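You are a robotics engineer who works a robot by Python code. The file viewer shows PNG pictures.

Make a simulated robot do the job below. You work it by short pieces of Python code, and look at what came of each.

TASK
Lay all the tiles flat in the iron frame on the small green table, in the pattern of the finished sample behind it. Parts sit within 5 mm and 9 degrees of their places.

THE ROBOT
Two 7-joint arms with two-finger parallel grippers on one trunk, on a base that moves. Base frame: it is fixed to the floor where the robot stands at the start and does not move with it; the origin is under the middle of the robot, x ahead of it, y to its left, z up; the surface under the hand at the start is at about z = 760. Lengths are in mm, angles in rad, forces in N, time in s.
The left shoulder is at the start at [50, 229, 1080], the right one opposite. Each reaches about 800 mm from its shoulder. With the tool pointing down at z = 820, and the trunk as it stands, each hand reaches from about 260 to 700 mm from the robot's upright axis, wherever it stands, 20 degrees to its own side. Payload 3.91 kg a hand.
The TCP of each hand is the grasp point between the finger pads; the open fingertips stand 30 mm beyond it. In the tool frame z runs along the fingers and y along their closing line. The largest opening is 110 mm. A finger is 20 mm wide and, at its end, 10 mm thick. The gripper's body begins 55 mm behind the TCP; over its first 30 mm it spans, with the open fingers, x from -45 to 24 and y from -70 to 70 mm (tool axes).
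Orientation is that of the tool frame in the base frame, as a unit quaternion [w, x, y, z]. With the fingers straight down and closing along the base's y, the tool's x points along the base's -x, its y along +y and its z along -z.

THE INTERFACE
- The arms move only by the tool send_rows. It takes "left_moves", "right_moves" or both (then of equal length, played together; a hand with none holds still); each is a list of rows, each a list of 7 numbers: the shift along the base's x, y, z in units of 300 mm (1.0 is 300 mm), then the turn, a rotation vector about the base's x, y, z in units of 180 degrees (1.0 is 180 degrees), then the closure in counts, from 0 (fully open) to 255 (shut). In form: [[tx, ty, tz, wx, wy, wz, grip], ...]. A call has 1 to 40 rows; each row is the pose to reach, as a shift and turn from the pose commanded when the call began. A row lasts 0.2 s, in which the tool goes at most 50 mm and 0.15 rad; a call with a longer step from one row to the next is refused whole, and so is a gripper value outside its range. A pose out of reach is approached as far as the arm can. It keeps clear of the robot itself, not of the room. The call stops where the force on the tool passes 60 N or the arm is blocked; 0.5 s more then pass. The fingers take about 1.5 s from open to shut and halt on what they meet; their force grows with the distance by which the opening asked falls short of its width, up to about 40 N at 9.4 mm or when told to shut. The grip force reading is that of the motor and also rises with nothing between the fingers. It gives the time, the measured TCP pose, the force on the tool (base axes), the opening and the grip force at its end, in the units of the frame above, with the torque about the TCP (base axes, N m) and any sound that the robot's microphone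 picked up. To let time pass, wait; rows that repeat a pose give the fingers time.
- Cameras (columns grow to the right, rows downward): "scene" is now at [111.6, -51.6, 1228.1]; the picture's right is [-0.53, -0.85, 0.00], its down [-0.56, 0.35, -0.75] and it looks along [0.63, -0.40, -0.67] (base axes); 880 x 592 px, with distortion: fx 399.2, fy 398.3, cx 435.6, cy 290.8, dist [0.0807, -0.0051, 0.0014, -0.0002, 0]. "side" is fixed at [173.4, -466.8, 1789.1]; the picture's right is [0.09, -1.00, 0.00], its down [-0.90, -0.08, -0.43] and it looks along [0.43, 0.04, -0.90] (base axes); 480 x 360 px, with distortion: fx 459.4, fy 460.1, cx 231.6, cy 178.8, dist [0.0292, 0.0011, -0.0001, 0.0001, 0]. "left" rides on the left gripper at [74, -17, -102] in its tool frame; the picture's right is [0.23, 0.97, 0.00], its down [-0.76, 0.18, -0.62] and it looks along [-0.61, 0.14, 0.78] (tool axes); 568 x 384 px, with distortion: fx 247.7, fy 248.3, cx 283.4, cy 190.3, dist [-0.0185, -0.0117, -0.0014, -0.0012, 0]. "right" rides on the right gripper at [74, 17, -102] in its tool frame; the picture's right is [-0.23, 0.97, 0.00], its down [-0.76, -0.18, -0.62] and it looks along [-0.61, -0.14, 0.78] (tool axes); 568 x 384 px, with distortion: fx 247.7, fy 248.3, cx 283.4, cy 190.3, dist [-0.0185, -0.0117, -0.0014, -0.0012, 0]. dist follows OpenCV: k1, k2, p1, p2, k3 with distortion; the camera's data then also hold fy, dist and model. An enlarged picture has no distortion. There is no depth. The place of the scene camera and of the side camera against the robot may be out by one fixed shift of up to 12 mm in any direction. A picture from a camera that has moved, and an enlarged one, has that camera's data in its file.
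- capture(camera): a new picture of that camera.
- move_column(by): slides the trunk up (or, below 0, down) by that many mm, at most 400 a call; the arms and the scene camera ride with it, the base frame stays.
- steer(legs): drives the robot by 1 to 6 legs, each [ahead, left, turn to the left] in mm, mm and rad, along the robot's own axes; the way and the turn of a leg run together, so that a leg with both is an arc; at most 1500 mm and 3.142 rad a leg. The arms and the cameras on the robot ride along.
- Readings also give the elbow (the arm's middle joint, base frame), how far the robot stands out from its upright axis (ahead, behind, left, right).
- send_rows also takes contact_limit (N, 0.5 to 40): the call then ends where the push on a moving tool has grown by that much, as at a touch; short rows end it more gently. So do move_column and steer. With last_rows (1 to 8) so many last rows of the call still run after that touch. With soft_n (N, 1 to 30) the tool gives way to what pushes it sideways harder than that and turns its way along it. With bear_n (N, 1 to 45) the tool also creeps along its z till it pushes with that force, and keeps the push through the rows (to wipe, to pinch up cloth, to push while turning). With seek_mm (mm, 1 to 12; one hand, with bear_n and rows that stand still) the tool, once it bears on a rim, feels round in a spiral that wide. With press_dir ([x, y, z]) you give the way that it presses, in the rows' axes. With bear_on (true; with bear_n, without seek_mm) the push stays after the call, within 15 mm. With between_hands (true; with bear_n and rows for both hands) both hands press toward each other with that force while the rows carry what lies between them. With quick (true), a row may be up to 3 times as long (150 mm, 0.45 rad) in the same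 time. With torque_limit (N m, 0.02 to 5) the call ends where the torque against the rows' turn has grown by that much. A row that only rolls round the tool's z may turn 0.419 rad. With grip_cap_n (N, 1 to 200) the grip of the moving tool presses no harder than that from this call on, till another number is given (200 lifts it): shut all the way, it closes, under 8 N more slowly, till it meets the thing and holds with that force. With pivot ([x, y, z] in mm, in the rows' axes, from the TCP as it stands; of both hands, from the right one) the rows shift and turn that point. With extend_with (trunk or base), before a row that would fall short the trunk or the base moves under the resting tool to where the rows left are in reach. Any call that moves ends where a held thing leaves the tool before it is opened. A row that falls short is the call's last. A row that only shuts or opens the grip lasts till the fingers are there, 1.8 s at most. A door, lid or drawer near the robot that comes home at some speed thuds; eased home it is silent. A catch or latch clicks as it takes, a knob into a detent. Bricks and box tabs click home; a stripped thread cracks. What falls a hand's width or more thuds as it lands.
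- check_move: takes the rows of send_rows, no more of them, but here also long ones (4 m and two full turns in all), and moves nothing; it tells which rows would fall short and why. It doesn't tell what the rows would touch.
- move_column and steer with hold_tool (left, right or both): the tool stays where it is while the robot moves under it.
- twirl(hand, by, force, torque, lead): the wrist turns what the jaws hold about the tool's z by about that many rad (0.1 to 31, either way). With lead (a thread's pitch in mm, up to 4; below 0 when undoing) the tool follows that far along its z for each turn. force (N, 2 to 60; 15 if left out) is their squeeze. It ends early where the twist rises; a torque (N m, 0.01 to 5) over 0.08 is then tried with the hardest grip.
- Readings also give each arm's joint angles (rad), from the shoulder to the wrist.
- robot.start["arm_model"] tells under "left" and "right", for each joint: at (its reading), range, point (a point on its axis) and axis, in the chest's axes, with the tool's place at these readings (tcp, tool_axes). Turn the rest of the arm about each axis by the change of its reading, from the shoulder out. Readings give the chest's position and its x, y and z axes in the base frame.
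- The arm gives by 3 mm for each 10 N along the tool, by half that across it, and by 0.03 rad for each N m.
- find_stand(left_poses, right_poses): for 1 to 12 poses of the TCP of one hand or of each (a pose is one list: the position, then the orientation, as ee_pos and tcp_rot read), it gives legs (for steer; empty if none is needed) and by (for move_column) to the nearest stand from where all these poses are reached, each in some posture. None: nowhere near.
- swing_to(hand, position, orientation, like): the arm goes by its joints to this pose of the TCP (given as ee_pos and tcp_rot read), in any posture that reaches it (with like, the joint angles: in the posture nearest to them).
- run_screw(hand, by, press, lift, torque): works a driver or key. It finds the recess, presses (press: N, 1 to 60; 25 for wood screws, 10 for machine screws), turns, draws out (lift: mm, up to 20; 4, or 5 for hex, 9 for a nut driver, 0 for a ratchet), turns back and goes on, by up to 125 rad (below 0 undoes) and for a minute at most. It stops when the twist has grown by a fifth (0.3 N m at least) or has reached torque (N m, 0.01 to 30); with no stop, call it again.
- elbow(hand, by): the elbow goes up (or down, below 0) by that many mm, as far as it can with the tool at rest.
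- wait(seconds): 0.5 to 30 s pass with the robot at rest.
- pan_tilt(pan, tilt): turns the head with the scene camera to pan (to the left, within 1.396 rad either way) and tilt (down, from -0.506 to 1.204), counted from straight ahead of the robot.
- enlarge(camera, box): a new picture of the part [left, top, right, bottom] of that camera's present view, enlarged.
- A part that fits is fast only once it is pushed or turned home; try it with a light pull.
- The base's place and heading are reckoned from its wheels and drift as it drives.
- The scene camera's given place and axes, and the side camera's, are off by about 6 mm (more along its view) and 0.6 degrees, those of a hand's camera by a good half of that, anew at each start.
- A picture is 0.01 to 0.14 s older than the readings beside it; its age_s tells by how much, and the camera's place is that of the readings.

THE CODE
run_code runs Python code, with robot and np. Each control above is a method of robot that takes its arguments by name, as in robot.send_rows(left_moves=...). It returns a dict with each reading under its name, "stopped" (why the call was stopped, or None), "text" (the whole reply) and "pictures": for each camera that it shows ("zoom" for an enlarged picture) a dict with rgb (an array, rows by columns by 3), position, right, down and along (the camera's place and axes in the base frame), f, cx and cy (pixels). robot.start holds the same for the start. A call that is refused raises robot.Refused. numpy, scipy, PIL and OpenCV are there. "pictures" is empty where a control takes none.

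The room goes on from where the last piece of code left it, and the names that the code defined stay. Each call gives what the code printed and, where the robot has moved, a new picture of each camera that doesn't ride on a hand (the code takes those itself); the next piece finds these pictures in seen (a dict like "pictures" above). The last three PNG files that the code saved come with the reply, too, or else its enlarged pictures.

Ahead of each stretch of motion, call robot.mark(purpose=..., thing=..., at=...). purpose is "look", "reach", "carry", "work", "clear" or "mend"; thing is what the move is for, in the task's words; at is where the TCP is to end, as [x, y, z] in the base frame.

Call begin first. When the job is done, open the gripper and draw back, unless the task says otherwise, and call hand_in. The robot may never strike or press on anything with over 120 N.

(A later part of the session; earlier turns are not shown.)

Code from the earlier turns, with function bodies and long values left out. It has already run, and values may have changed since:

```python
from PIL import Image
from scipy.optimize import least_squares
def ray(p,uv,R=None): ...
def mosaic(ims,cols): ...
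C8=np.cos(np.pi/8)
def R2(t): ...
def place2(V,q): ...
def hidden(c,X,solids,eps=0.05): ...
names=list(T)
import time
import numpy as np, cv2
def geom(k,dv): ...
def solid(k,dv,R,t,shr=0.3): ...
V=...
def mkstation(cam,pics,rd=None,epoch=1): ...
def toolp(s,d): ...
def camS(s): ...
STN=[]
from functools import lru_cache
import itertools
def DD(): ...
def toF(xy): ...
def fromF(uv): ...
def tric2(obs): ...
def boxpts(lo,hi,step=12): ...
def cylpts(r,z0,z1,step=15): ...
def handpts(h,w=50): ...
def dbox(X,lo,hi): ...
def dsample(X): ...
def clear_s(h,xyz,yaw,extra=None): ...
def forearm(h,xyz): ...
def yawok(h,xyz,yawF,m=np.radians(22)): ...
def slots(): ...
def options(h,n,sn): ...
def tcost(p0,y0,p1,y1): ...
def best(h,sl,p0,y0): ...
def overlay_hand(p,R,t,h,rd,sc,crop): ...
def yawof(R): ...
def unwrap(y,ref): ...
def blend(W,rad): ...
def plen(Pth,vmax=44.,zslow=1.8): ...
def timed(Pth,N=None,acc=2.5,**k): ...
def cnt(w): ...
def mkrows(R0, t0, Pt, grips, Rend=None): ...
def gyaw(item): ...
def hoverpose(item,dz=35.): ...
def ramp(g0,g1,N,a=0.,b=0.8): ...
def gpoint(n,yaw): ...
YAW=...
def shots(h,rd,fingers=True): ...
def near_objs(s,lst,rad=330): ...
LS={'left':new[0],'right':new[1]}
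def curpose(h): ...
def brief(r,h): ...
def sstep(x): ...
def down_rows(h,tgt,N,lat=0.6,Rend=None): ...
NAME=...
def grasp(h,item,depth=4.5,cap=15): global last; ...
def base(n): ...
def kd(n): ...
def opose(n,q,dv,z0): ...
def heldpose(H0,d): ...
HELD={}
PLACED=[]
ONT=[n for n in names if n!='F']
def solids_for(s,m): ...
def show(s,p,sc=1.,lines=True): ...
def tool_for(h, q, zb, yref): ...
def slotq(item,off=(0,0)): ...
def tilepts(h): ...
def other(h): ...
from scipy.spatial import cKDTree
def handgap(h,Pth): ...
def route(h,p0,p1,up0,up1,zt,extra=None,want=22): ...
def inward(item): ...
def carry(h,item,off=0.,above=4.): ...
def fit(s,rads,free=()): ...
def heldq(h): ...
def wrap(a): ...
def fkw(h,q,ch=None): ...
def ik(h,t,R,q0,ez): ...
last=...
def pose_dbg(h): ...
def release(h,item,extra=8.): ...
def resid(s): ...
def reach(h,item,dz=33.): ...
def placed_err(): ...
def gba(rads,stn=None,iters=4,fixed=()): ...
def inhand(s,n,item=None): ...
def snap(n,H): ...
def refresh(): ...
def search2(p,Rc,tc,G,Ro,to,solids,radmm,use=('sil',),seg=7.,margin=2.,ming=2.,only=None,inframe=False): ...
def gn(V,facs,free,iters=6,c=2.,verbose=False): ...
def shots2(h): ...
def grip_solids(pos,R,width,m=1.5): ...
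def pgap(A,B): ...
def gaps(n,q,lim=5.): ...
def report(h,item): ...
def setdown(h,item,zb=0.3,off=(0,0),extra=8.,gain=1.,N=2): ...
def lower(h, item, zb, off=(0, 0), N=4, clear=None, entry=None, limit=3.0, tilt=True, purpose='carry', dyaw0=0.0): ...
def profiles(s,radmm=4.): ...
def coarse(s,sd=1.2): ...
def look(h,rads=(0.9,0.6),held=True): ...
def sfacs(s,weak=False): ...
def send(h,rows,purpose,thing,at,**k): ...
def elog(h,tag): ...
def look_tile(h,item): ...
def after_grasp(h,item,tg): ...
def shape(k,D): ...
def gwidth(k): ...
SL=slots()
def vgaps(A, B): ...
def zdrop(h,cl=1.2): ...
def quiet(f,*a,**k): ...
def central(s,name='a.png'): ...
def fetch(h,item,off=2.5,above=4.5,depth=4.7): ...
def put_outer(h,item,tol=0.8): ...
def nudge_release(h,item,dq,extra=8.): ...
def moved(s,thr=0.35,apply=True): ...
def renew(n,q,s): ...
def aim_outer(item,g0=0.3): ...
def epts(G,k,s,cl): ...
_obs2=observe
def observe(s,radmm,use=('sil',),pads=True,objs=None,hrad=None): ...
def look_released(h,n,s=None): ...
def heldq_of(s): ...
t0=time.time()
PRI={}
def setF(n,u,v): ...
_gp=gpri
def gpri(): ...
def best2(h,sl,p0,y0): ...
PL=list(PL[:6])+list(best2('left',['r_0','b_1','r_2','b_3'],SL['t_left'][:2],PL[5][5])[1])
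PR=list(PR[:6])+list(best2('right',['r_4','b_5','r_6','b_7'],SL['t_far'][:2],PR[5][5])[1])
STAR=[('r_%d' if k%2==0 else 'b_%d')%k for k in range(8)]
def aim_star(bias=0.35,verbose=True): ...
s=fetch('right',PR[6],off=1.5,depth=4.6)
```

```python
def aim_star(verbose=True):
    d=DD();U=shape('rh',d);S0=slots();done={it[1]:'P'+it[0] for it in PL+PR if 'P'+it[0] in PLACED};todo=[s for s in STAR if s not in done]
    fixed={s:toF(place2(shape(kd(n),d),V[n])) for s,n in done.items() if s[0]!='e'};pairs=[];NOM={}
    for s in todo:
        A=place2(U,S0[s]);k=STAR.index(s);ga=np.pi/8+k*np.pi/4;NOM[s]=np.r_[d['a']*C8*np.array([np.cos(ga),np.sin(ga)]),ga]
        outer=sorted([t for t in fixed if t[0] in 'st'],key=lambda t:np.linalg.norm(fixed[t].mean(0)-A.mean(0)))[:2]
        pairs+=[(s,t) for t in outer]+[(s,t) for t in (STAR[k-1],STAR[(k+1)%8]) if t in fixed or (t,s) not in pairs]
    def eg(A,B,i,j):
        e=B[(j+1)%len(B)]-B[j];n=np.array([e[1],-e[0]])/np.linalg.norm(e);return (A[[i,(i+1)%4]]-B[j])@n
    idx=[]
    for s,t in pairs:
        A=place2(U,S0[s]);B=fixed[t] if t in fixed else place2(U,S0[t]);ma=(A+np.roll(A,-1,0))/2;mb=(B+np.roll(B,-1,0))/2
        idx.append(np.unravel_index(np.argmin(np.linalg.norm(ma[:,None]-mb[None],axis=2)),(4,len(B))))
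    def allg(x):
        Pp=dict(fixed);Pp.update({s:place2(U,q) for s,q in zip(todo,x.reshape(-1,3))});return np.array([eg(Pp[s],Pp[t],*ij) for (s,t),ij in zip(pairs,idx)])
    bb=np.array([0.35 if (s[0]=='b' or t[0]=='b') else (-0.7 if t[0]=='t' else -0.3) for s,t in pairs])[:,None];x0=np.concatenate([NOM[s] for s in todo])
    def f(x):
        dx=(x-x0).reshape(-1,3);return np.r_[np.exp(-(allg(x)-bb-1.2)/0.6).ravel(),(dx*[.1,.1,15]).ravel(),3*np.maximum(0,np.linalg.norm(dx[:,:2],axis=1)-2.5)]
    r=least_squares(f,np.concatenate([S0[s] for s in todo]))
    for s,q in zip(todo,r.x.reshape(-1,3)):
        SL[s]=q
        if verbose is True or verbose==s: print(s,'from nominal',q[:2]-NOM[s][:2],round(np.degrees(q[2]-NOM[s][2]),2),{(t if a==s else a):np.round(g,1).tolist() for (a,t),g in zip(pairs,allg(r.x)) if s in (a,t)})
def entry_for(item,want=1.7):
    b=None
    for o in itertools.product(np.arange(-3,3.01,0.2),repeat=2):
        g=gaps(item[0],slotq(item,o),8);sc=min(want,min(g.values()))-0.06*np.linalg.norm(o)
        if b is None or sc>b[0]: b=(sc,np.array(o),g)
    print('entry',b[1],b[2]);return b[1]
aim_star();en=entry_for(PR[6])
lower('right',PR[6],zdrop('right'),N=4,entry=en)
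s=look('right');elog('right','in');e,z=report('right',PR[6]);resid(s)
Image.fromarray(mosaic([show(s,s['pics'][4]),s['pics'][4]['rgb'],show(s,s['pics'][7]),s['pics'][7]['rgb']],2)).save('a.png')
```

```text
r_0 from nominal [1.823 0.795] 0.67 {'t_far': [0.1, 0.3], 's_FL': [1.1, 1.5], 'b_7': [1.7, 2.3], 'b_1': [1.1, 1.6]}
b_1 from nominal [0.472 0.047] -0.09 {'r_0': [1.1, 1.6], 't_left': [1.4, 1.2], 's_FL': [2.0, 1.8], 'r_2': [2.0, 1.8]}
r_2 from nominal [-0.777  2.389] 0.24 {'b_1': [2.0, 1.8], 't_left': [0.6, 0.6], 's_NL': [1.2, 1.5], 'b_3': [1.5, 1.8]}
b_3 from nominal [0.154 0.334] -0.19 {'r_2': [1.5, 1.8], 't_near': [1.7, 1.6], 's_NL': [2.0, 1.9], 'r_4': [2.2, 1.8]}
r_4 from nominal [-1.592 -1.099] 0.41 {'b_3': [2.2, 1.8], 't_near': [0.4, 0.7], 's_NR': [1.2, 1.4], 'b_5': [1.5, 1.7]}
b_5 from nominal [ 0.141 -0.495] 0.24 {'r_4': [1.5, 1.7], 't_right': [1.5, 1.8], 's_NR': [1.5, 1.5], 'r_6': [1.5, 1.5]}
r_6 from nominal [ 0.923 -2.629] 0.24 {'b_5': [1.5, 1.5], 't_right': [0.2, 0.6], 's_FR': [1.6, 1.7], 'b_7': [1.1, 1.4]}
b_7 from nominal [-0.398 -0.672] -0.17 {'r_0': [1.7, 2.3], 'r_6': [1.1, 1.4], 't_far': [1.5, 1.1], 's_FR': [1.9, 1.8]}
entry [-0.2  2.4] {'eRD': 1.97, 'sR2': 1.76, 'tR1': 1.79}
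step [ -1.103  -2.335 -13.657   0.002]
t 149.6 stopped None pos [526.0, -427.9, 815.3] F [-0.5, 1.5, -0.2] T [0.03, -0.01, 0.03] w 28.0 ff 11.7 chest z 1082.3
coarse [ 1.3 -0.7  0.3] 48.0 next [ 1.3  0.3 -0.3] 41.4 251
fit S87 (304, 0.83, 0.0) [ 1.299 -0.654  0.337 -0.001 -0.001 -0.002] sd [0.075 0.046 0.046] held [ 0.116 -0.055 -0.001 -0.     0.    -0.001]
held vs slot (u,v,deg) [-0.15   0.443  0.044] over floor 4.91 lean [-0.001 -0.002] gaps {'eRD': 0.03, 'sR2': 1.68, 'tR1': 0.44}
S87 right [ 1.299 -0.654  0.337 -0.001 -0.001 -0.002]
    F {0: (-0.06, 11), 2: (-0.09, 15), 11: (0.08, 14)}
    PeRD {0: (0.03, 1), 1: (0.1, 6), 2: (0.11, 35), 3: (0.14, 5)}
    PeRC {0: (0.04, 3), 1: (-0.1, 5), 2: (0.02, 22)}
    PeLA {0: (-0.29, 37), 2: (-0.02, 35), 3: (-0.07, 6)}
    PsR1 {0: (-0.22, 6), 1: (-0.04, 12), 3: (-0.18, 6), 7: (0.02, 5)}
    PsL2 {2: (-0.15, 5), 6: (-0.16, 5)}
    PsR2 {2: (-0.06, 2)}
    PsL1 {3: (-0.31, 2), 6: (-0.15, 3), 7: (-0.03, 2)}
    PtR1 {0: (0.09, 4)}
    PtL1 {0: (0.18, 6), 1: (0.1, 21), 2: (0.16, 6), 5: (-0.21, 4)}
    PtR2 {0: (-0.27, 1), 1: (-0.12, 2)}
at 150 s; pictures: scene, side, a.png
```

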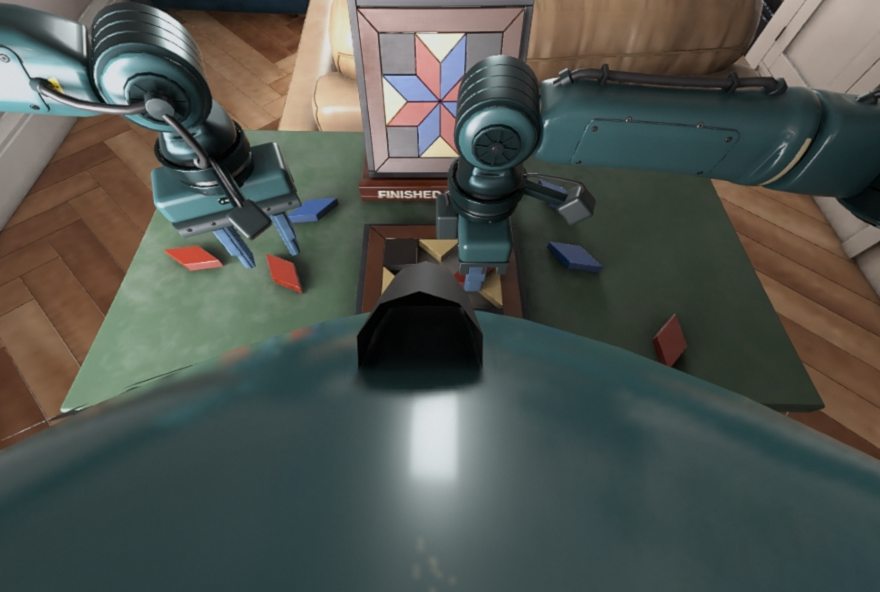

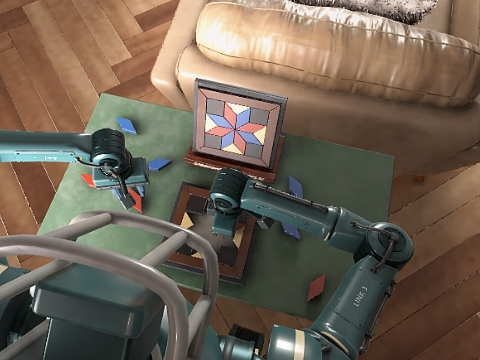

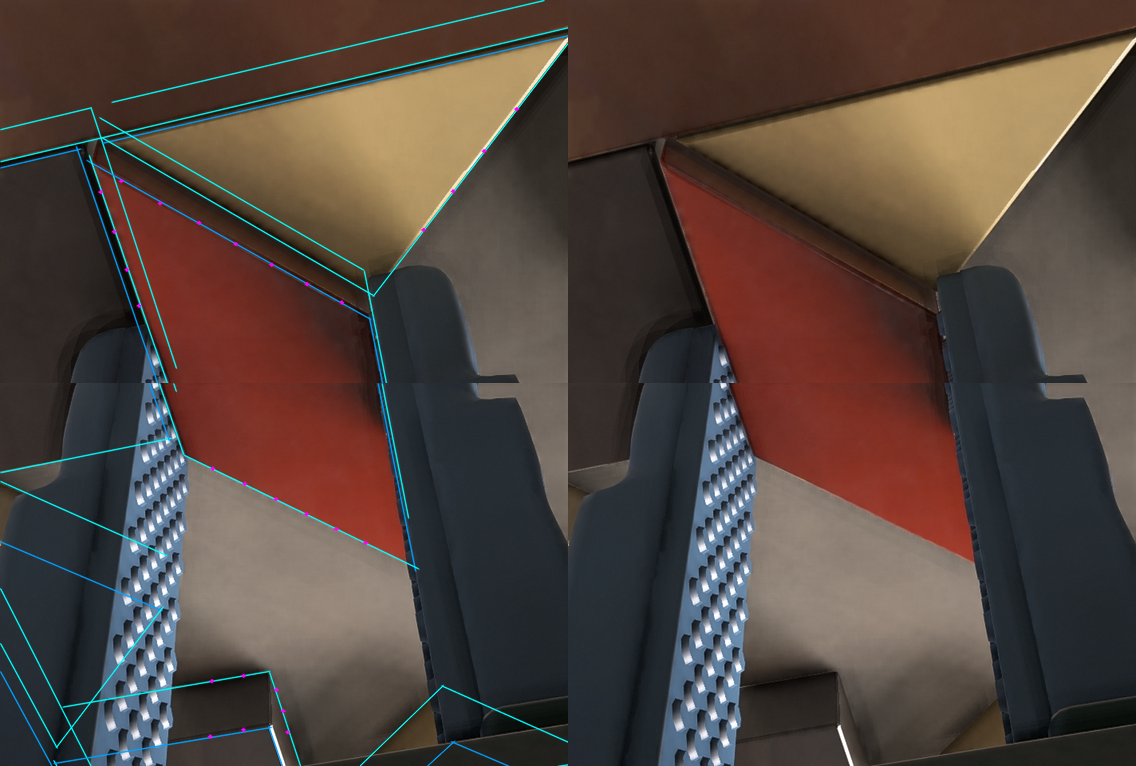

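```python
def aim_star(verbose=True):
    d=DD();U=shape('rh',d);S0=slots();done={it[1]:'P'+it[0] for it in PL+PR if 'P'+it[0] in PLACED};todo=[s for s in STAR if s not in done]
    fixed={s:toF(place2(shape(kd(n),d),V[n])) for s,n in done.items()};pairs=[];NOM={};tipst={}
    for s in todo:
        A=place2(U,S0[s]);k=STAR.index(s);ga=np.pi/8+k*np.pi/4;NOM[s]=np.r_[d['a']*C8*np.array([np.cos(ga),np.sin(ga)]),ga]
        outer=sorted([t for t in fixed if t[0] in 'st'],key=lambda t:np.linalg.norm(fixed[t].mean(0)-A.mean(0)))[:2]
        pairs+=[(s,t) for t in outer]+[(s,t) for t in (STAR[k-1],STAR[(k+1)%8]) if t in fixed or (t,s) not in pairs]
        tipst[s]=min([t for t in fixed if t[0]=='e'],key=lambda t:pgap(A,fixed[t]))
    def eg(A,B,i,j):
        e=B[(j+1)%len(B)]-B[j];n=np.array([e[1],-e[0]])/np.linalg.norm(e);return (A[[i,(i+1)%4]]-B[j])@n
    idx=[]
    for s,t in pairs:
        A=place2(U,S0[s]);B=fixed[t] if t in fixed else place2(U,S0[t]);ma=(A+np.roll(A,-1,0))/2;mb=(B+np.roll(B,-1,0))/2
        idx.append(np.unravel_index(np.argmin(np.linalg.norm(ma[:,None]-mb[None],axis=2)),(4,len(B))))
    def allg(x):
        Pp=dict(fixed);Pp.update({s:place2(U,q) for s,q in zip(todo,x.reshape(-1,3))});return np.array([eg(Pp[s],Pp[t],*ij) for (s,t),ij in zip(pairs,idx)]),np.array([eg(Pp[s],Pp[tipst[s]],0,0)[0] for s in todo])
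    bb=np.array([0.35 if (s[0]=='b' or t[0]=='b') else (-0.7 if t[0]=='t' else -0.3) for s,t in pairs])[:,None];x0=np.concatenate([NOM[s] for s in todo]);bt=np.array([0.35 if s[0]=='b' else -0.9 for s in todo])
    def f(x):
        dx=(x-x0).reshape(-1,3);g,gt=allg(x);return np.r_[np.exp(-(g-bb-1.2)/0.6).ravel(),np.exp(-(gt-bt-1.2)/0.6),(dx*[.1,.1,15]).ravel(),3*np.maximum(0,np.linalg.norm(dx[:,:2],axis=1)-2.5)]
    r=least_squares(f,np.concatenate([S0[s] for s in todo]));g,gt=allg(r.x)
    for i,(s,q) in enumerate(zip(todo,r.x.reshape(-1,3))):
        SL[s]=q
        if verbose is True or verbose==s: print(s,'from nominal',q[:2]-NOM[s][:2],round(np.degrees(q[2]-NOM[s][2]),2),{(t if a==s else a):np.round(x,1).tolist() for (a,t),x in zip(pairs,g) if s in (a,t)},'tip',round(gt[i],1))
def put_red(h,item,tol=0.6):
    aim_star(item[1]);en=entry_for(item);lower(h,item,zdrop(h),N=4,entry=en);stp=last['stopped']
    s=look(h);elog(h,'in');e,z=report(h,item)
    if stp or np.abs(e[:2]).max()>tol or abs(e[2])>0.8: Image.fromarray(mosaic([show(s,p) for p in s['pics'][:9]],3)).save('a.png');return False
    n,q0=release(h,item);s=look_released(h,n);central(s);return True
n,q0=release('right',PR[6]);s=look_released('right',n);central(s,'b.png')
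reach('right',PR[7]);look_tile('right',PR[7]);aim_star()
s=fetch('left',PL[6],off=1.5,depth=4.6);print(put_red('left',PL[6]))
```

```text
t 150.2 stopped None pos [527.3, -428.7, 814.2] F [-1.0, -0.2, -1.1] T [0.0, 0.02, 0.0] w 37.3 ff 0.0 chest z 1082.3
released PrR1 (297, 0.69, 0.0) pts 17 shift [-0.076 -0.244] -0.06 gaps {'eRD': -0.23, 'sR2': 1.79, 'tR1': 0.22}
route None sample gap 100 hand gap 111
t 153.5 stopped None pos [408.1, -632.8, 835.9] F [0.2, -0.4, 0.3] T [0.05, 0.02, -0.03] w 41.0 ff 0.0 chest z 1080.6
coarse [-0.5  0.1  0.6] 22.9 next [-1.3 -0.5  1.2] 18.5 106
fit S89 (79, 0.82, 0.04) [-0.277 -0.119  0.618  0.001  0.001  0.   ] sd [0.124 0.123 0.166] held None
tile rR2 (80, 0.74, 0.03) pts 22 shift [-0.058  0.172 -0.003]
r_0 from nominal [1.682 0.67 ] 0.71 {'t_far': [0.1, 0.4], 's_FL': [1.2, 1.6], 'b_7': [1.6, 2.2], 'b_1': [1.1, 1.6]} tip 0.5
b_1 from nominal [0.593 0.155] -0.02 {'r_0': [1.1, 1.6], 't_left': [1.4, 1.2], 's_FL': [1.8, 1.7], 'r_2': [1.8, 1.6]} tip 2.0
r_2 from nominal [-0.477  1.889] 0.3 {'b_1': [1.8, 1.6], 't_left': [0.7, 0.8], 's_NL': [1.4, 1.8], 'b_3': [1.4, 1.7]} tip 0.3
b_3 from nominal [0.072 0.36 ] -0.17 {'r_2': [1.4, 1.7], 't_near': [1.6, 1.5], 's_NL': [1.9, 1.9], 'r_4': [2.2, 1.7]} tip 2.0
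r_4 from nominal [-1.51  -0.989] 0.52 {'b_3': [2.2, 1.7], 't_near': [0.4, 0.8], 's_NR': [1.3, 1.5], 'b_5': [1.4, 1.6]} tip 0.6
b_5 from nominal [ 0.069 -0.397] 0.34 {'r_4': [1.4, 1.6], 't_right': [1.5, 1.9], 's_NR': [1.4, 1.5], 'r_6': [1.4, 1.4]} tip 1.6
b_7 from nominal [-0.373 -0.723] -0.18 {'r_0': [1.6, 2.2], 't_far': [1.5, 1.1], 's_FR': [1.9, 1.7], 'r_6': [1.5, 1.2]} tip 2.4
target [ 582.275 -194.214  798.728    0.209]
t 156.4 stopped None pos [581.8, -194.0, 798.5] F [-0.2, -0.2, -0.6] T [-0.06, -0.02, 0.03] w 28.1 ff 11.8 chest z 1080.6
fit S91 (44, 0.71, 0.11) [-0.195 -0.508  0.126  0.     0.     0.   ] sd [0.319 0.297 0.377] held None
in hand (64, 0.81, 0.09) t [-0.01   0.074 39.088] depth 4.94 moved [-0.051 -0.465 -0.002] tilt [-0.004 -0.001]
grasp error [-0.047 -0.69  -0.338 -0.001]
route None sample gap 86 hand gap 135
t 158.6 stopped None pos [557.5, -379.7, 829.0] F [0.2, 0.4, -0.5] T [0.02, 0.01, 0.0] w 28.1 ff 11.8 chest z 1080.5
coarse [-0.7 -0.1 -0.9] 55.0 next [ 0.3 -0.1 -1.2] 38.1 260
fit S92 (276, 0.56, 0.01) [-0.574 -0.104 -0.859 -0.     0.001  0.001] sd [0.058 0.061 0.047] held [ 0.149  0.041  0.    -0.    -0.    -0.   ]
held [ 0.141  0.043 -0.     0.    -0.    -0.   ]
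held vs slot (u,v,deg) [-0.971 -0.546 -0.042] over floor 18.03 lean [ 0.005 -0.002] gaps {'eRC': 1.51, 'sL1': 1.81, 'tR2': 0.48, 'rR1': 3.5}
r_0 from nominal [1.738 0.682] 0.68 {'t_far': [0.1, 0.4], 's_FL': [1.2, 1.7], 'b_7': [1.6, 2.2], 'b_1': [1.1, 1.6]} tip 0.5
entry [-2.8 -0.6] {'eRC': 3.3, 'sL1': 1.84, 'tR2': 1.72, 'rR1': 3.46}
step [  0.913   0.468 -11.898   0.   ]
t 159.9 stopped None pos [557.4, -378.5, 815.7] F [-0.2, 0.8, -0.7] T [-0.01, 0.0, -0.04] w 28.1 ff 12.5 chest z 1080.5
coarse [-0.5 -0.1  0. ] 54.7 next [ 0.5  0.1 -0.6] 38.2 249
fit S93 (276, 0.55, 0.01) [-0.463 -0.061  0.135  0.     0.    -0.   ] sd [0.05  0.062 0.045] held [ 0.105  0.012 -0.     0.     0.    -0.001]
held vs slot (u,v,deg) [-0.361 -0.012  0.05 ] over floor 6.36 lean [-0.003  0.003] gaps {'eRC': 0.87, 'sL1': 1.22, 'tR2': 0.39, 'rR1': 3.98}
t 160.5 stopped None pos [557.4, -378.5, 815.5] F [-0.4, 0.8, 0.0] T [0.0, 0.03, 0.01] w 37.1 ff 0.1 chest z 1080.5
released PrL2 (290, 0.56, 0.0) pts 22 shift [-0.789 -0.268] 0.04 gaps {'eRC': 1.67, 'sL1': 1.47, 'tR2': 0.76, 'rR1': 3.7}
True
at 161 s; pictures: scene, side, b.png, a.png
```

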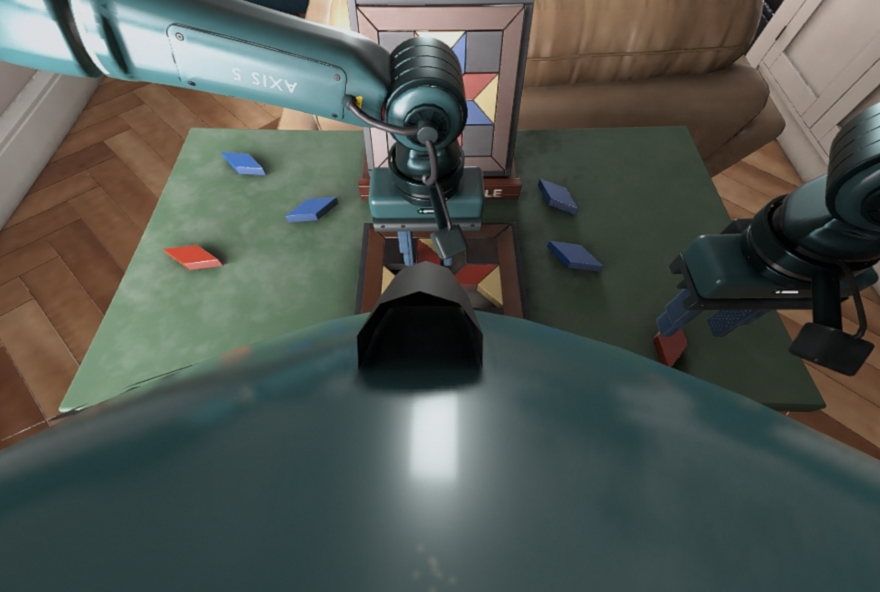

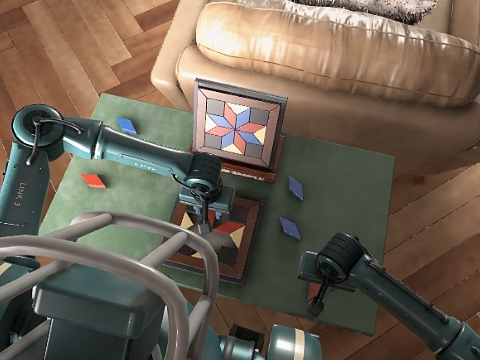

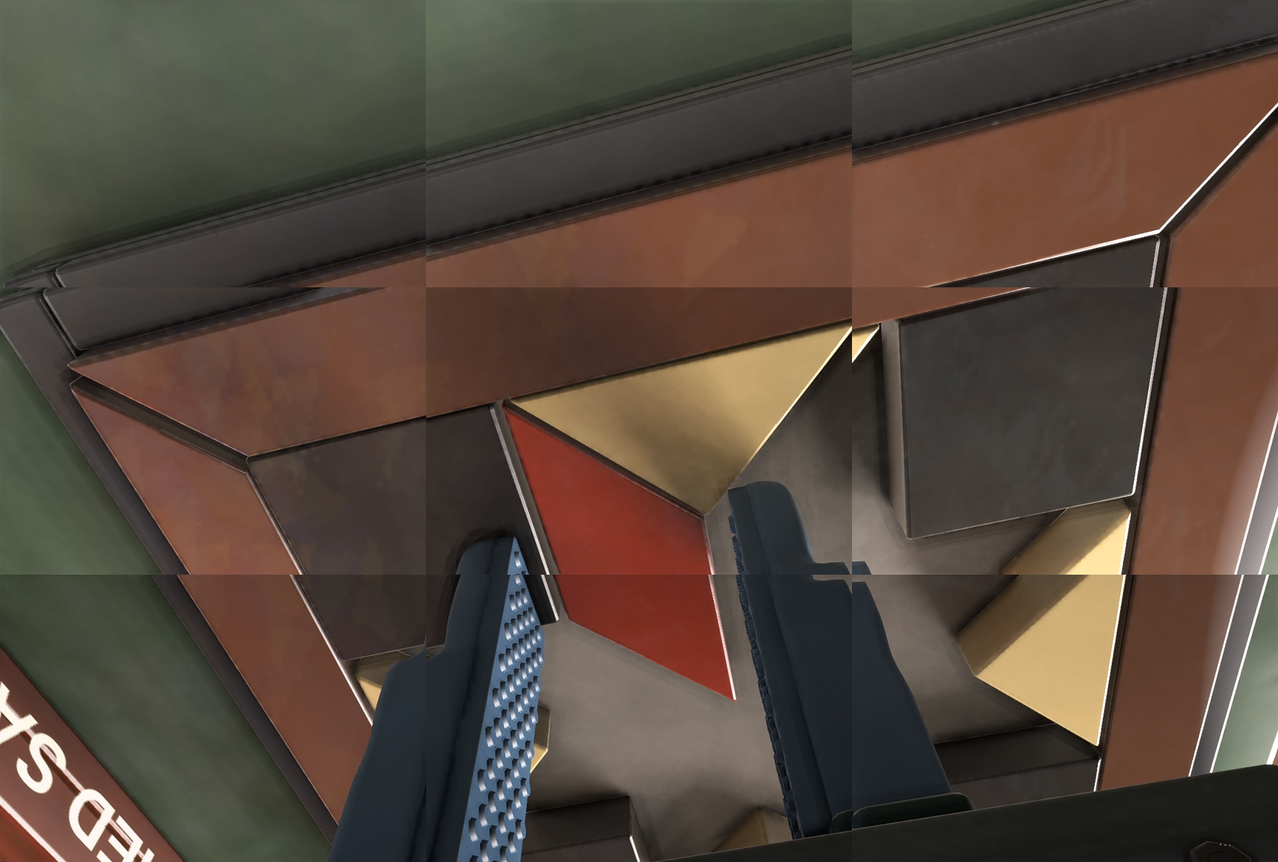

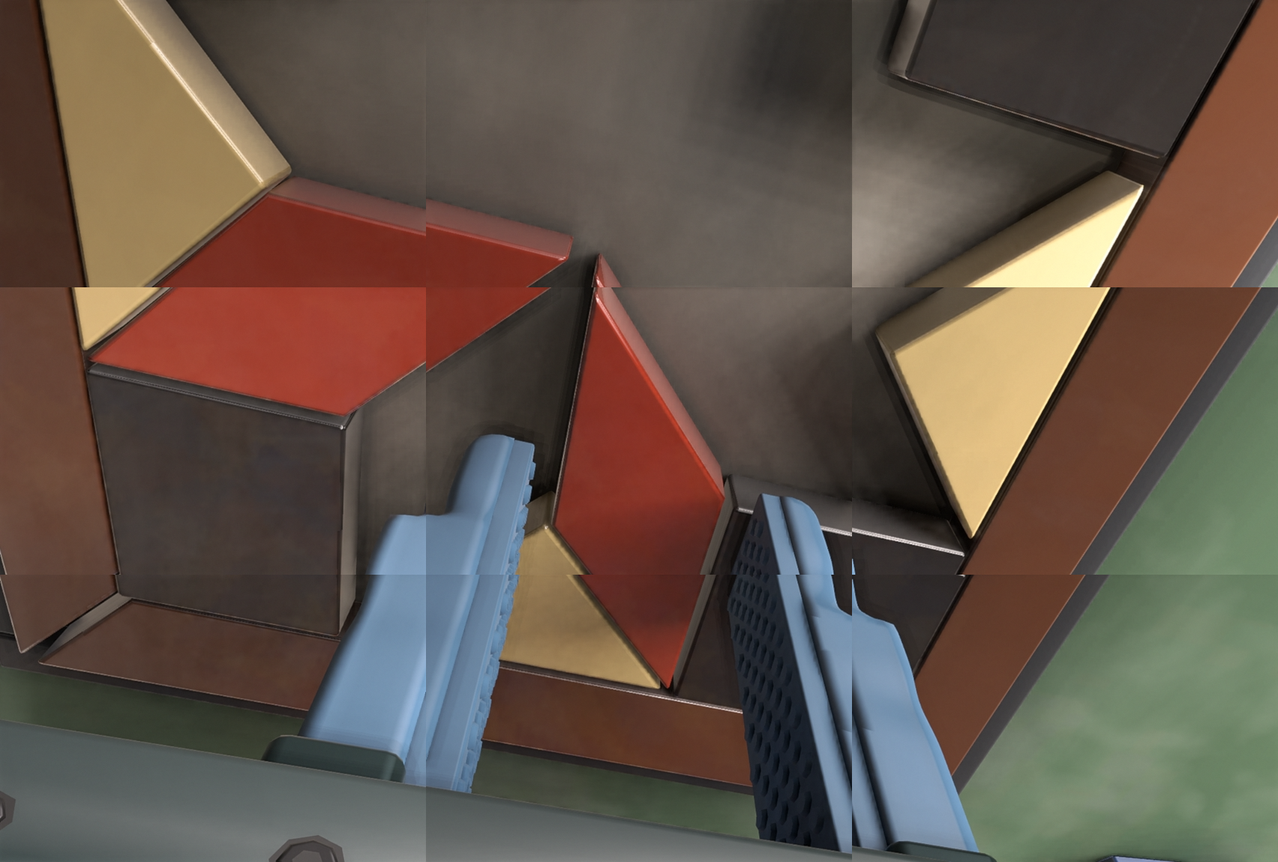

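```python
quiet(gba,(0.6,));s=LS['left'];resid(s)
for n_ in PLACED: print(n_,np.round(toF(V[n_]),2),round(np.degrees(wrap(V[n_][2]-V['F'][2])),2),gaps(n_,V[n_],2.5))
aim_star();Image.fromarray(mosaic([show(s,s['pics'][i]) for i in (3,4,5,6,7,8)],3)).save('a.png')
```

```text
S94 left [-0.67  -0.145  0.033  0.001  0.    -0.   ]
    bL2 {6: (0.1, 4)}
    bR2 {3: (-0.09, 1), 4: (0.12, 4)}
    F {0: (0.2, 12), 1: (0.11, 13), 3: (0.03, 9)}
    PeRD {2: (-0.03, 20), 3: (-0.0, 8)}
    PeLB {0: (0.09, 21), 2: (-0.05, 26)}
    PeRC {0: (-0.04, 5), 1: (0.11, 12), 2: (-0.03, 24)}
    PsL2 {0: (0.04, 5), 2: (0.11, 1), 3: (0.02, 7)}
    PsR2 {2: (0.04, 4), 3: (-0.42, 7), 6: (0.11, 5)}
    PsL1 {1: (-0.12, 2), 2: (-0.04, 3), 3: (0.05, 5), 6: (-0.07, 5)}
    PtR1 {0: (0.03, 4), 3: (-0.03, 3)}
    PtR2 {1: (-0.16, 4), 2: (-0.4, 5)}
    PtL2 {1: (0.0, 10), 2: (-0.03, 5), 5: (-0.02, 6)}
    PrR1 {0: (0.14, 6), 1: (-0.14, 5), 2: (0.02, 7), 3: (-0.14, 4), 4: (0.02, 6)}
    PrL2 {0: (0.01, 6), 1: (-0.21, 6), 3: (0.0, 5), 5: (0.22, 5)}
PeRD [  0.11 -83.55] 90.01 {'eRC': 1.92, 'eLA': 1.33, 'sR1': 0.2, 'sR2': 0.05, 'tR1': -0.02, 'rR1': -0.31, 'rim': 0.16}
PeLB [ 0.47 83.57] -90.0 {'eRC': 1.55, 'sL2': 0.21, 'sL1': 0.22, 'tL2': 0.71, 'rim': 0.16}
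PeRC [83.47  0.14] 179.97 {'eRD': 1.92, 'eLB': 1.55, 'sR2': -0.15, 'sL1': 0.13, 'tR2': 1.41, 'rL2': 1.82, 'rim': 0.21}
PeLA [-83.27  -0.93] -0.1 {'eRD': 1.33, 'sR1': 1.04, 'sL2': 0.09, 'tL1': 1.06, 'rim': 0.3}
PsR1 [-51.16 -52.24] 90.13 {'eRD': 0.2, 'eLA': 1.04, 'tR1': 2.33}
PsL2 [-51.98  52.22] 89.81 {'eLB': 0.21, 'eLA': 0.09}
PsR2 [ 52.5  -52.41] -89.99 {'eRD': 0.05, 'eRC': -0.15, 'rR1': 1.74}
PsL1 [52.24 52.23] 0.1 {'eLB': 0.22, 'eRC': 0.13, 'tL2': 2.36, 'rL2': 1.54}
PtR1 [  0.55 -58.42] 89.77 {'eRD': -0.02, 'sR1': 2.33, 'rR1': 0.27}
PtL1 [-57.18  -0.28] -0.08 {'eLA': 1.06}
PtR2 [56.89 -0.24] -179.74 {'eRC': 1.41, 'rL2': 0.83}
PtL2 [ 0.63 57.71] -89.75 {'eLB': 0.71, 'sL1': 2.36}
PrR1 [ 15.7  -38.31] 112.57 {'eRD': -0.31, 'sR2': 1.74, 'tR1': 0.27}
PrL2 [36.31 15.21] 23.31 {'eRC': 1.82, 'sL1': 1.54, 'tR2': 0.83}
b_1 from nominal [0.449 0.5  ] -0.18 {'t_left': [1.1, 0.8], 's_FL': [2.0, 1.8], 'r_0': [1.4, 0.7], 'r_2': [1.8, 1.5]} tip 1.7
r_2 from nominal [-0.557  1.953] 0.16 {'b_1': [1.8, 1.5], 't_left': [0.8, 0.7], 's_NL': [1.4, 1.6], 'b_3': [1.3, 1.6]} tip 0.2
b_3 from nominal [0.063 0.371] -0.27 {'r_2': [1.3, 1.6], 't_near': [1.6, 1.4], 's_NL': [1.9, 1.9], 'r_4': [2.1, 1.6]} tip 1.9
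r_4 from nominal [-1.396 -0.955] 0.38 {'b_3': [2.1, 1.6], 't_near': [0.4, 0.7], 's_NR': [1.2, 1.4], 'b_5': [1.4, 1.6]} tip 0.6
b_5 from nominal [ 0.164 -0.434] 0.21 {'r_4': [1.4, 1.6], 't_right': [1.6, 1.9], 's_NR': [1.5, 1.5], 'r_6': [1.4, 1.5]} tip 1.6
b_7 from nominal [ 0.005 -0.899] -0.11 {'t_far': [1.4, 1.2], 's_FR': [1.6, 1.6], 'r_6': [1.3, 1.2], 'r_0': [2.1, 1.4]} tip 2.0
at 161 s; pictures: a.png
```

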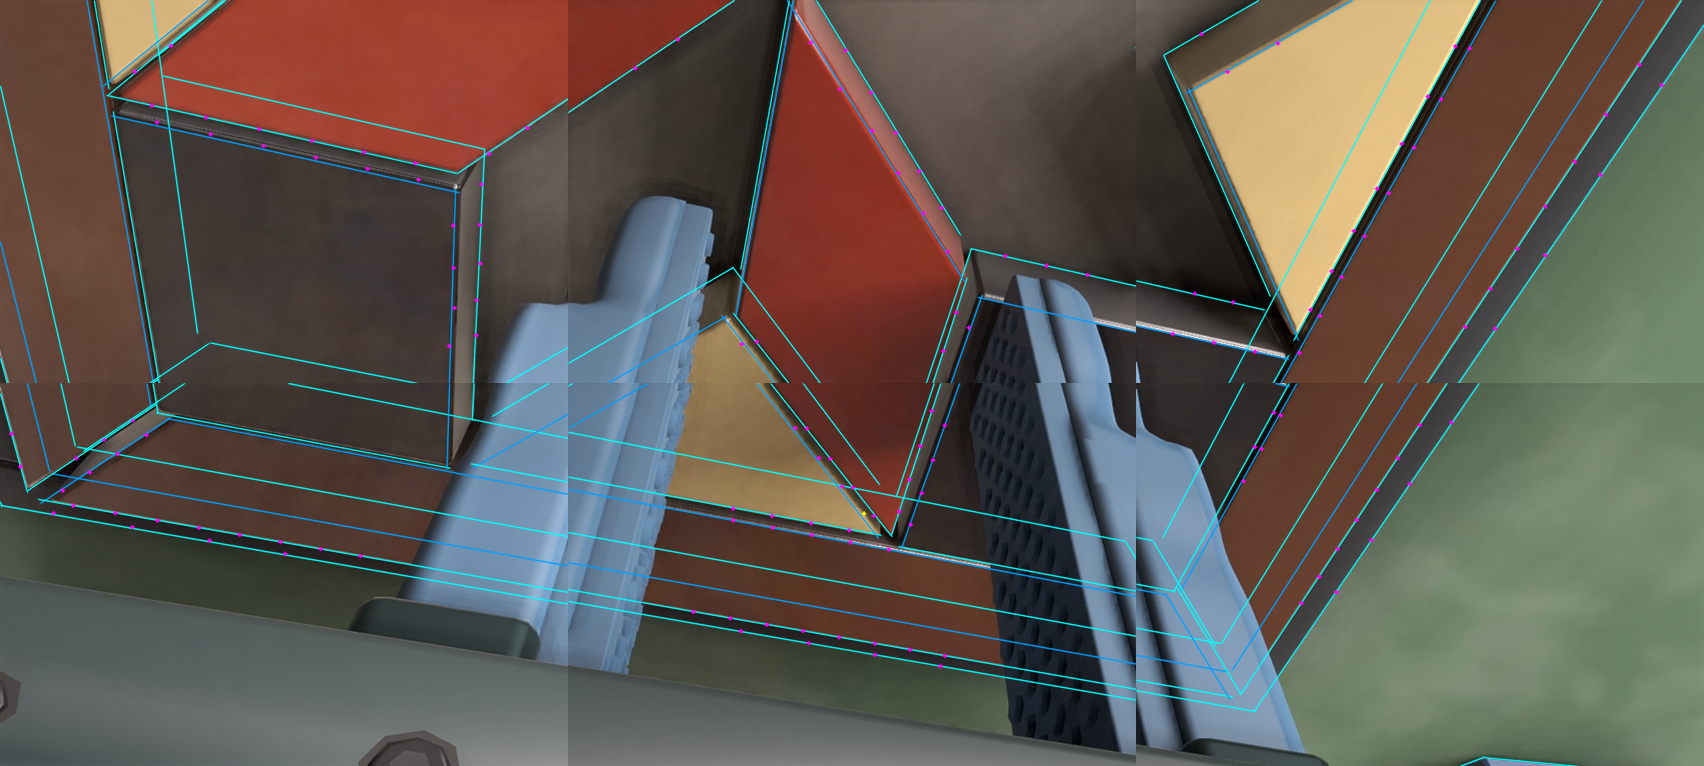

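```python
def zdrop(h,cl=1.0): return DD()['h']+cl-(HELD[h][1][1][2]-30)
reach('left',PL[7]);look_tile('left',PL[7])
s=fetch('right',PR[7],off=1.5,depth=4.2);print(put_red('right',PR[7]))
```

```text
route None sample gap 87 hand gap 136
t 163.1 stopped None pos [624.1, -82.4, 835.9] F [0.1, -0.6, 0.5] T [0.0, 0.01, 0.02] w 41.2 ff 0.0 chest z 1077.0
coarse [0.3 0.1 0. ] 11.0 next [0.9 0.9 0. ] 9.2 36
fit S95 (34, 0.45, 0.03) [ 0.45   0.232 -0.07   0.001  0.    -0.001] sd [0.091 0.173 0.2  ] held None
tile rL1 (35, 0.27, 0.0) pts 22 shift [-0.148 -0.117  0.004]
target [ 407.93  -633.316  799.176   -0.17 ]
t 166.0 stopped None pos [408.2, -632.1, 798.9] F [0.1, -0.6, -0.1] T [0.02, 0.02, 0.02] w 28.4 ff 11.9 chest z 1077.2
fit S97 (7, 1.21, 0.0) [ 0.005  0.03   0.095  0.    -0.     0.   ] sd [0.794 0.571 0.455] held None
in hand (32, 0.34, 0.0) t [ 0.667  0.563 39.848] depth 4.17 moved [ 0.084  0.588 -0.003] tilt [ 0.    -0.001]
grasp error [ 0.616 -0.063  0.035 -0.001]
route None sample gap 147 hand gap 162
t 168.5 stopped None pos [480.2, -395.7, 829.0] F [-0.5, -0.2, -0.5] T [0.0, 0.0, -0.04] w 28.4 ff 11.7 chest z 1080.6
coarse [ 0.3 -0.1 -0.3] 70.8 next [-0.5 -0.7  0.6] 59.2 342
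fit S98 (323, 0.59, 0.01) [ 0.367 -0.34  -0.098  0.001  0.001  0.001] sd [0.044 0.053 0.047] held [-0.174  0.047  0.002  0.     0.    -0.   ]
held [-0.191  0.052  0.002  0.     0.    -0.   ]
held vs slot (u,v,deg) [1.111 0.493 0.04 ] over floor 18.66 lean [-0.004  0.001] gaps {'eLA': 1.72, 'sR1': 1.61, 'tL1': 0.83, 'rR1': 3.65, 'rL2': 1.44}
r_4 from nominal [-1.37  -0.924] 0.36 {'b_3': [2.1, 1.6], 't_near': [0.4, 0.7], 's_NR': [1.2, 1.4], 'b_5': [1.4, 1.6]} tip 0.6
entry [1.2 0. ] {'eLA': 1.83, 'sR1': 1.19, 'tL1': 1.25, 'rR1': 3.2, 'rL2': 1.3}
step [ -1.007  -0.337 -13.424  -0.001]
t 169.6 stopped None pos [478.6, -396.3, 815.6] F [0.1, 0.8, -1.3] T [0.01, 0.0, 0.03] w 28.4 ff 11.9 chest z 1080.6
coarse [ 0.5 -0.3  0. ] 57.5 next [ 1.1 -1.1  0. ] 53.1 291
fit S99 (258, 0.8, 0.02) [ 0.51  -0.479  0.157  0.001  0.001  0.001] sd [0.05  0.054 0.065] held [-0.079 -0.008 -0.003  0.    -0.    -0.   ]
held vs slot (u,v,deg) [-0.245  0.164  0.034] over floor 4.79 lean [-0.002  0.   ] gaps {'eLA': 0.39, 'sR1': 1.34, 'tL1': 0.11, 'rR1': 4.37, 'rL2': 2.16}
t 170.2 stopped None pos [478.9, -396.4, 815.6] F [0.8, 0.4, -0.6] T [-0.01, -0.01, 0.0] w 37.4 ff 0.0 chest z 1080.6
released PrR2 (272, 0.62, 0.01) pts 17 shift [ 0.063 -0.2  ] 0.34 gaps {'eLA': 0.54, 'sR1': 0.93, 'tL1': 0.26, 'rR1': 4.39, 'rL2': 2.19}
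True
at 170 s; pictures: scene, side, a.png
```

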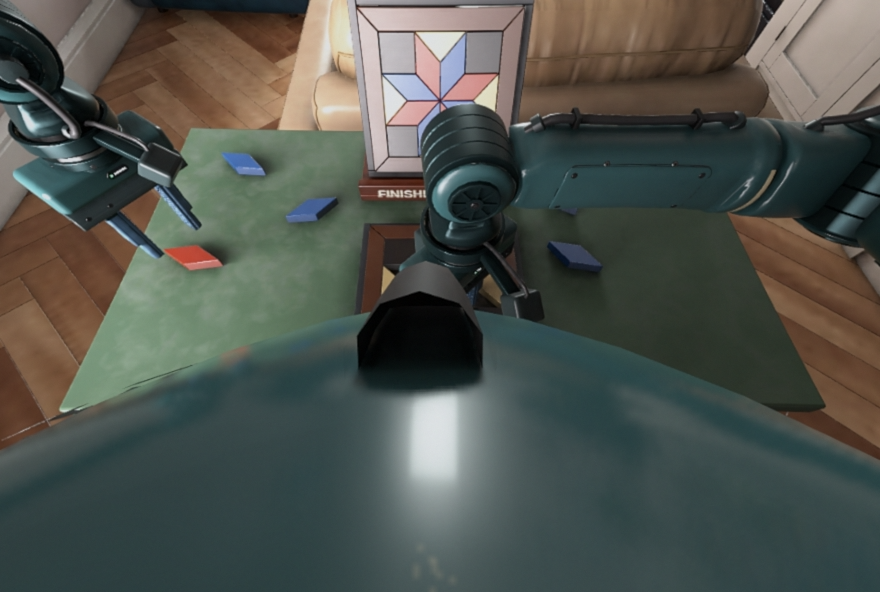

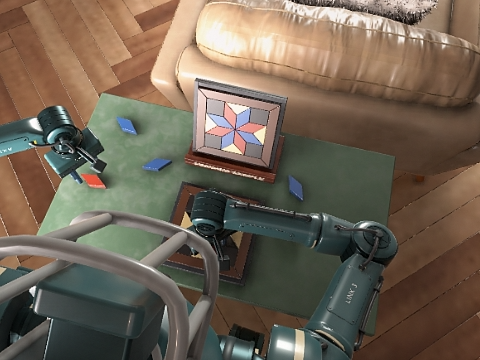

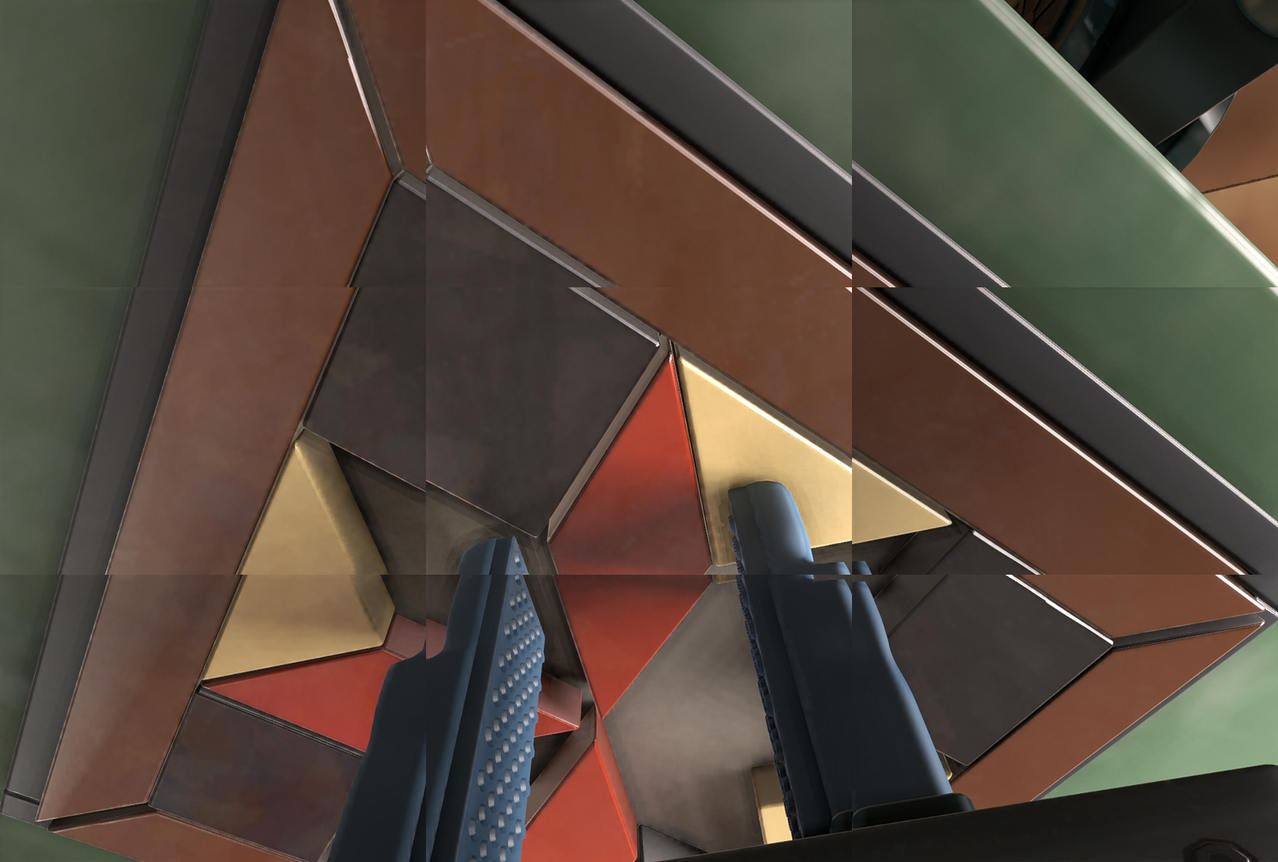

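```python
reach('right',PR[8]);look_tile('right',PR[8]);aim_star(False)
s=fetch('left',PL[7],off=1.2,depth=4.2);print(put_red('left',PL[7]))
```

```text
route None sample gap 103 hand gap 163
t 172.2 stopped None pos [542.1, -570.7, 837.4] F [0.4, -0.7, 0.1] T [-0.01, 0.02, 0.01] w 41.4 ff 0.0 chest z 1080.6
coarse [ 0.5  0.5 -0.3] 50.5 next [-0.1 -0.3  0.6] 48.0 212
fit S101 (171, 0.7, 0.02) [ 0.415  0.327 -0.131  0.     0.     0.   ] sd [0.118 0.092 0.12 ] held None
tile bR2 (172, 0.74, 0.01) pts 17 shift [-0.029 -0.058  0.   ]
target [624.908 -82.332 799.153   0.785]
t 175.0 stopped None pos [625.6, -80.8, 801.1] F [-0.5, 0.3, 0.1] T [-0.04, 0.0, -0.01] w 28.1 ff 11.6 chest z 1080.6
fit S103 (4, 0.59, 0.0) [-0.819 -0.383 -0.529  0.     0.    -0.   ] sd [0.592 0.343 0.449] held None
in hand (22, 0.5, 0.0) t [ 0.109 -0.113 40.737] depth 3.27 moved [-0.412  0.394 -0.004] tilt [-0.002  0.005]
grasp error [-0.231  0.636  0.928 -0.003]
route None sample gap 110 hand gap 30
Traceback (most recent call last):
  File "code77", line 3, in <module>
    s=fetch('left',PL[7],off=1.2,depth=4.2);print(put_red('left',PL[7]))
  File "code61", line 9, in fetch
    carry(h,item,off=off,above=above)
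    ~~~~~^^^^^^^^^^^^^^^^^^^^^^^^^^^^
  File "code29", line 97, in carry
    if c<10 or gp<35: raise RuntimeError('too close')
                      ^^^^^^^^^^^^^^^^^^^^^^^^^^^^^^^
RuntimeError: too close
at 175 s; pictures: scene, side, 1357_zoom.png, 1358_zoom.png, 1359_zoom.png
```

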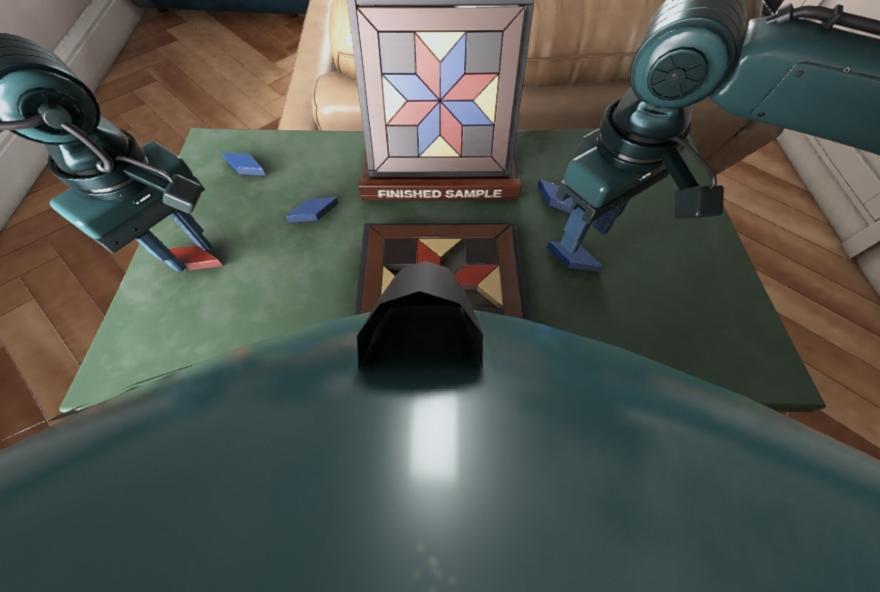

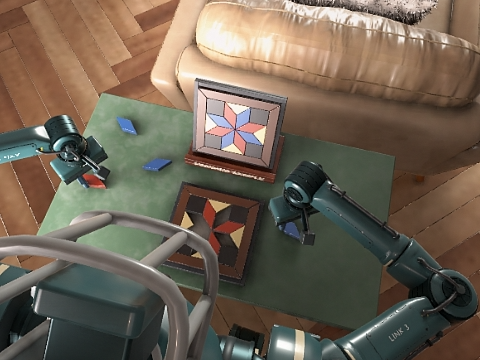

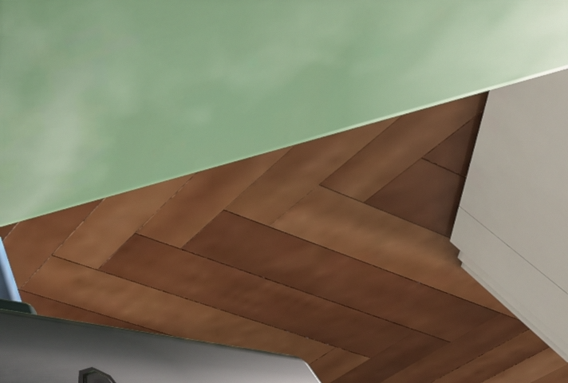

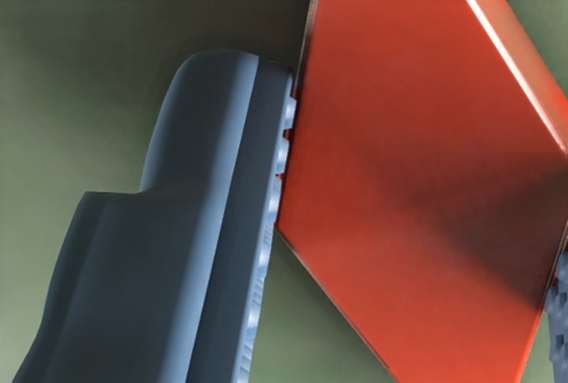

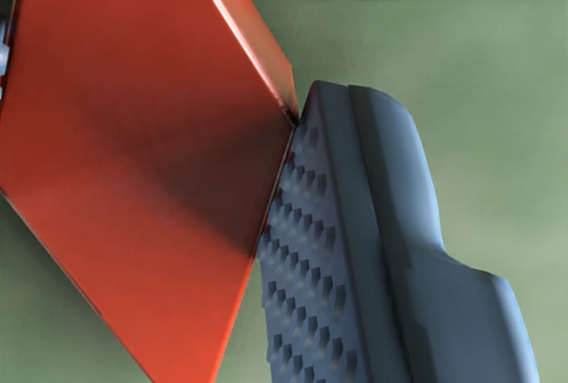

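```python
def carry(h,item,off=0.,above=4.,mingap=25):
    d=DD();R,t,y=curpose(h);p0=np.r_[t,y];zb=V['z0'][0]+d['hf']+d['h']+above
    Re,p1=tool_for(h,slotq(item,inward(item)*off),zb,item[5]+V['F'][2]);sc,c,A,cd=route(h,p0,p1,16,2,p1[2]+14,tilepts(h));gp=handgap(h,A[::6])
    print('route',cd,'sample gap',round(c),'hand gap',round(gp))
    if c<10 or gp<mingap: raise RuntimeError('too close')
    rows=mkrows(R,t,timed(A),255.,Re);send(h,rows,'carry',NAME[item[0][0]],p1);YAW[h]=p1[3];return Re,p1
carry('left',PL[7],off=1.2,above=4.5)
assert abs(last['left_gripper_width']-28.3)<1 and not last['stopped']
s=look('left');quiet(gba,(0.6,));print('held',V[s['id']+'h'],HELD['left'][1][1]);report('left',PL[7]);print(put_red('left',PL[7]))
```

```text
route None sample gap 110 hand gap 30
t 178.2 stopped None pos [508.4, -350.6, 829.1] F [0.6, 0.7, 0.2] T [0.01, 0.02, 0.02] w 28.1 ff 11.5 chest z 1080.6
coarse [-0.5  0.5 -0.6] 58.8 next [ 0.1  1.3 -1.5] 47.4 278
fit S104 (299, 0.66, 0.05) [-0.388  0.461 -0.638  0.001  0.     0.001] sd [0.067 0.054 0.046] held [-0.029  0.01  -0.002 -0.    -0.     0.002]
held [-0.005  0.013 -0.002 -0.    -0.     0.002] [ 0.064 -0.021 40.746]
held vs slot (u,v,deg) [-0.65  -1.702  0.022] over floor 17.6 lean [ 0.001 -0.004] gaps {'eLB': 1.93, 'sL2': 0.71, 'tL2': 2.45, 'rR1': 2.6, 'rL2': 3.14, 'rR2': 2.2}
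r_2 from nominal [-0.546  1.971] 0.23 {'b_1': [1.8, 1.5], 't_left': [0.8, 0.8], 's_NL': [1.4, 1.7], 'b_3': [1.4, 1.6]} tip 0.2
entry [ 0.4 -1.8] {'eLB': 2.04, 'sL2': 1.77, 'tL2': 1.78, 'rR1': 2.06, 'rL2': 2.07, 'rR2': 2.89}
step [  0.922   1.733 -13.378   0.   ]
t 179.5 stopped None pos [509.8, -347.4, 816.6] F [-0.2, 0.2, -0.5] T [0.02, -0.02, 0.02] w 28.1 ff 12.5 chest z 1080.6
coarse [ 0.3 -0.5 -0.3] 59.6 next [ 0.3  0.5 -0.6] 44.9 276
fit S105 (306, 0.54, 0.02) [ 0.093 -0.343 -0.427  0.    -0.001 -0.   ] sd [0.057 0.043 0.041] held [ 0.051  0.007  0.001  0.    -0.     0.   ]
held vs slot (u,v,deg) [ 0.953 -0.081 -0.021] over floor 3.44 lean [0.    0.003] gaps {'eLB': 0.31, 'sL2': 2.33, 'tL2': 0.16, 'rR1': 3.66, 'rL2': 2.87, 'rR2': 4.49}
False
at 179 s; pictures: scene, side, a.png
```

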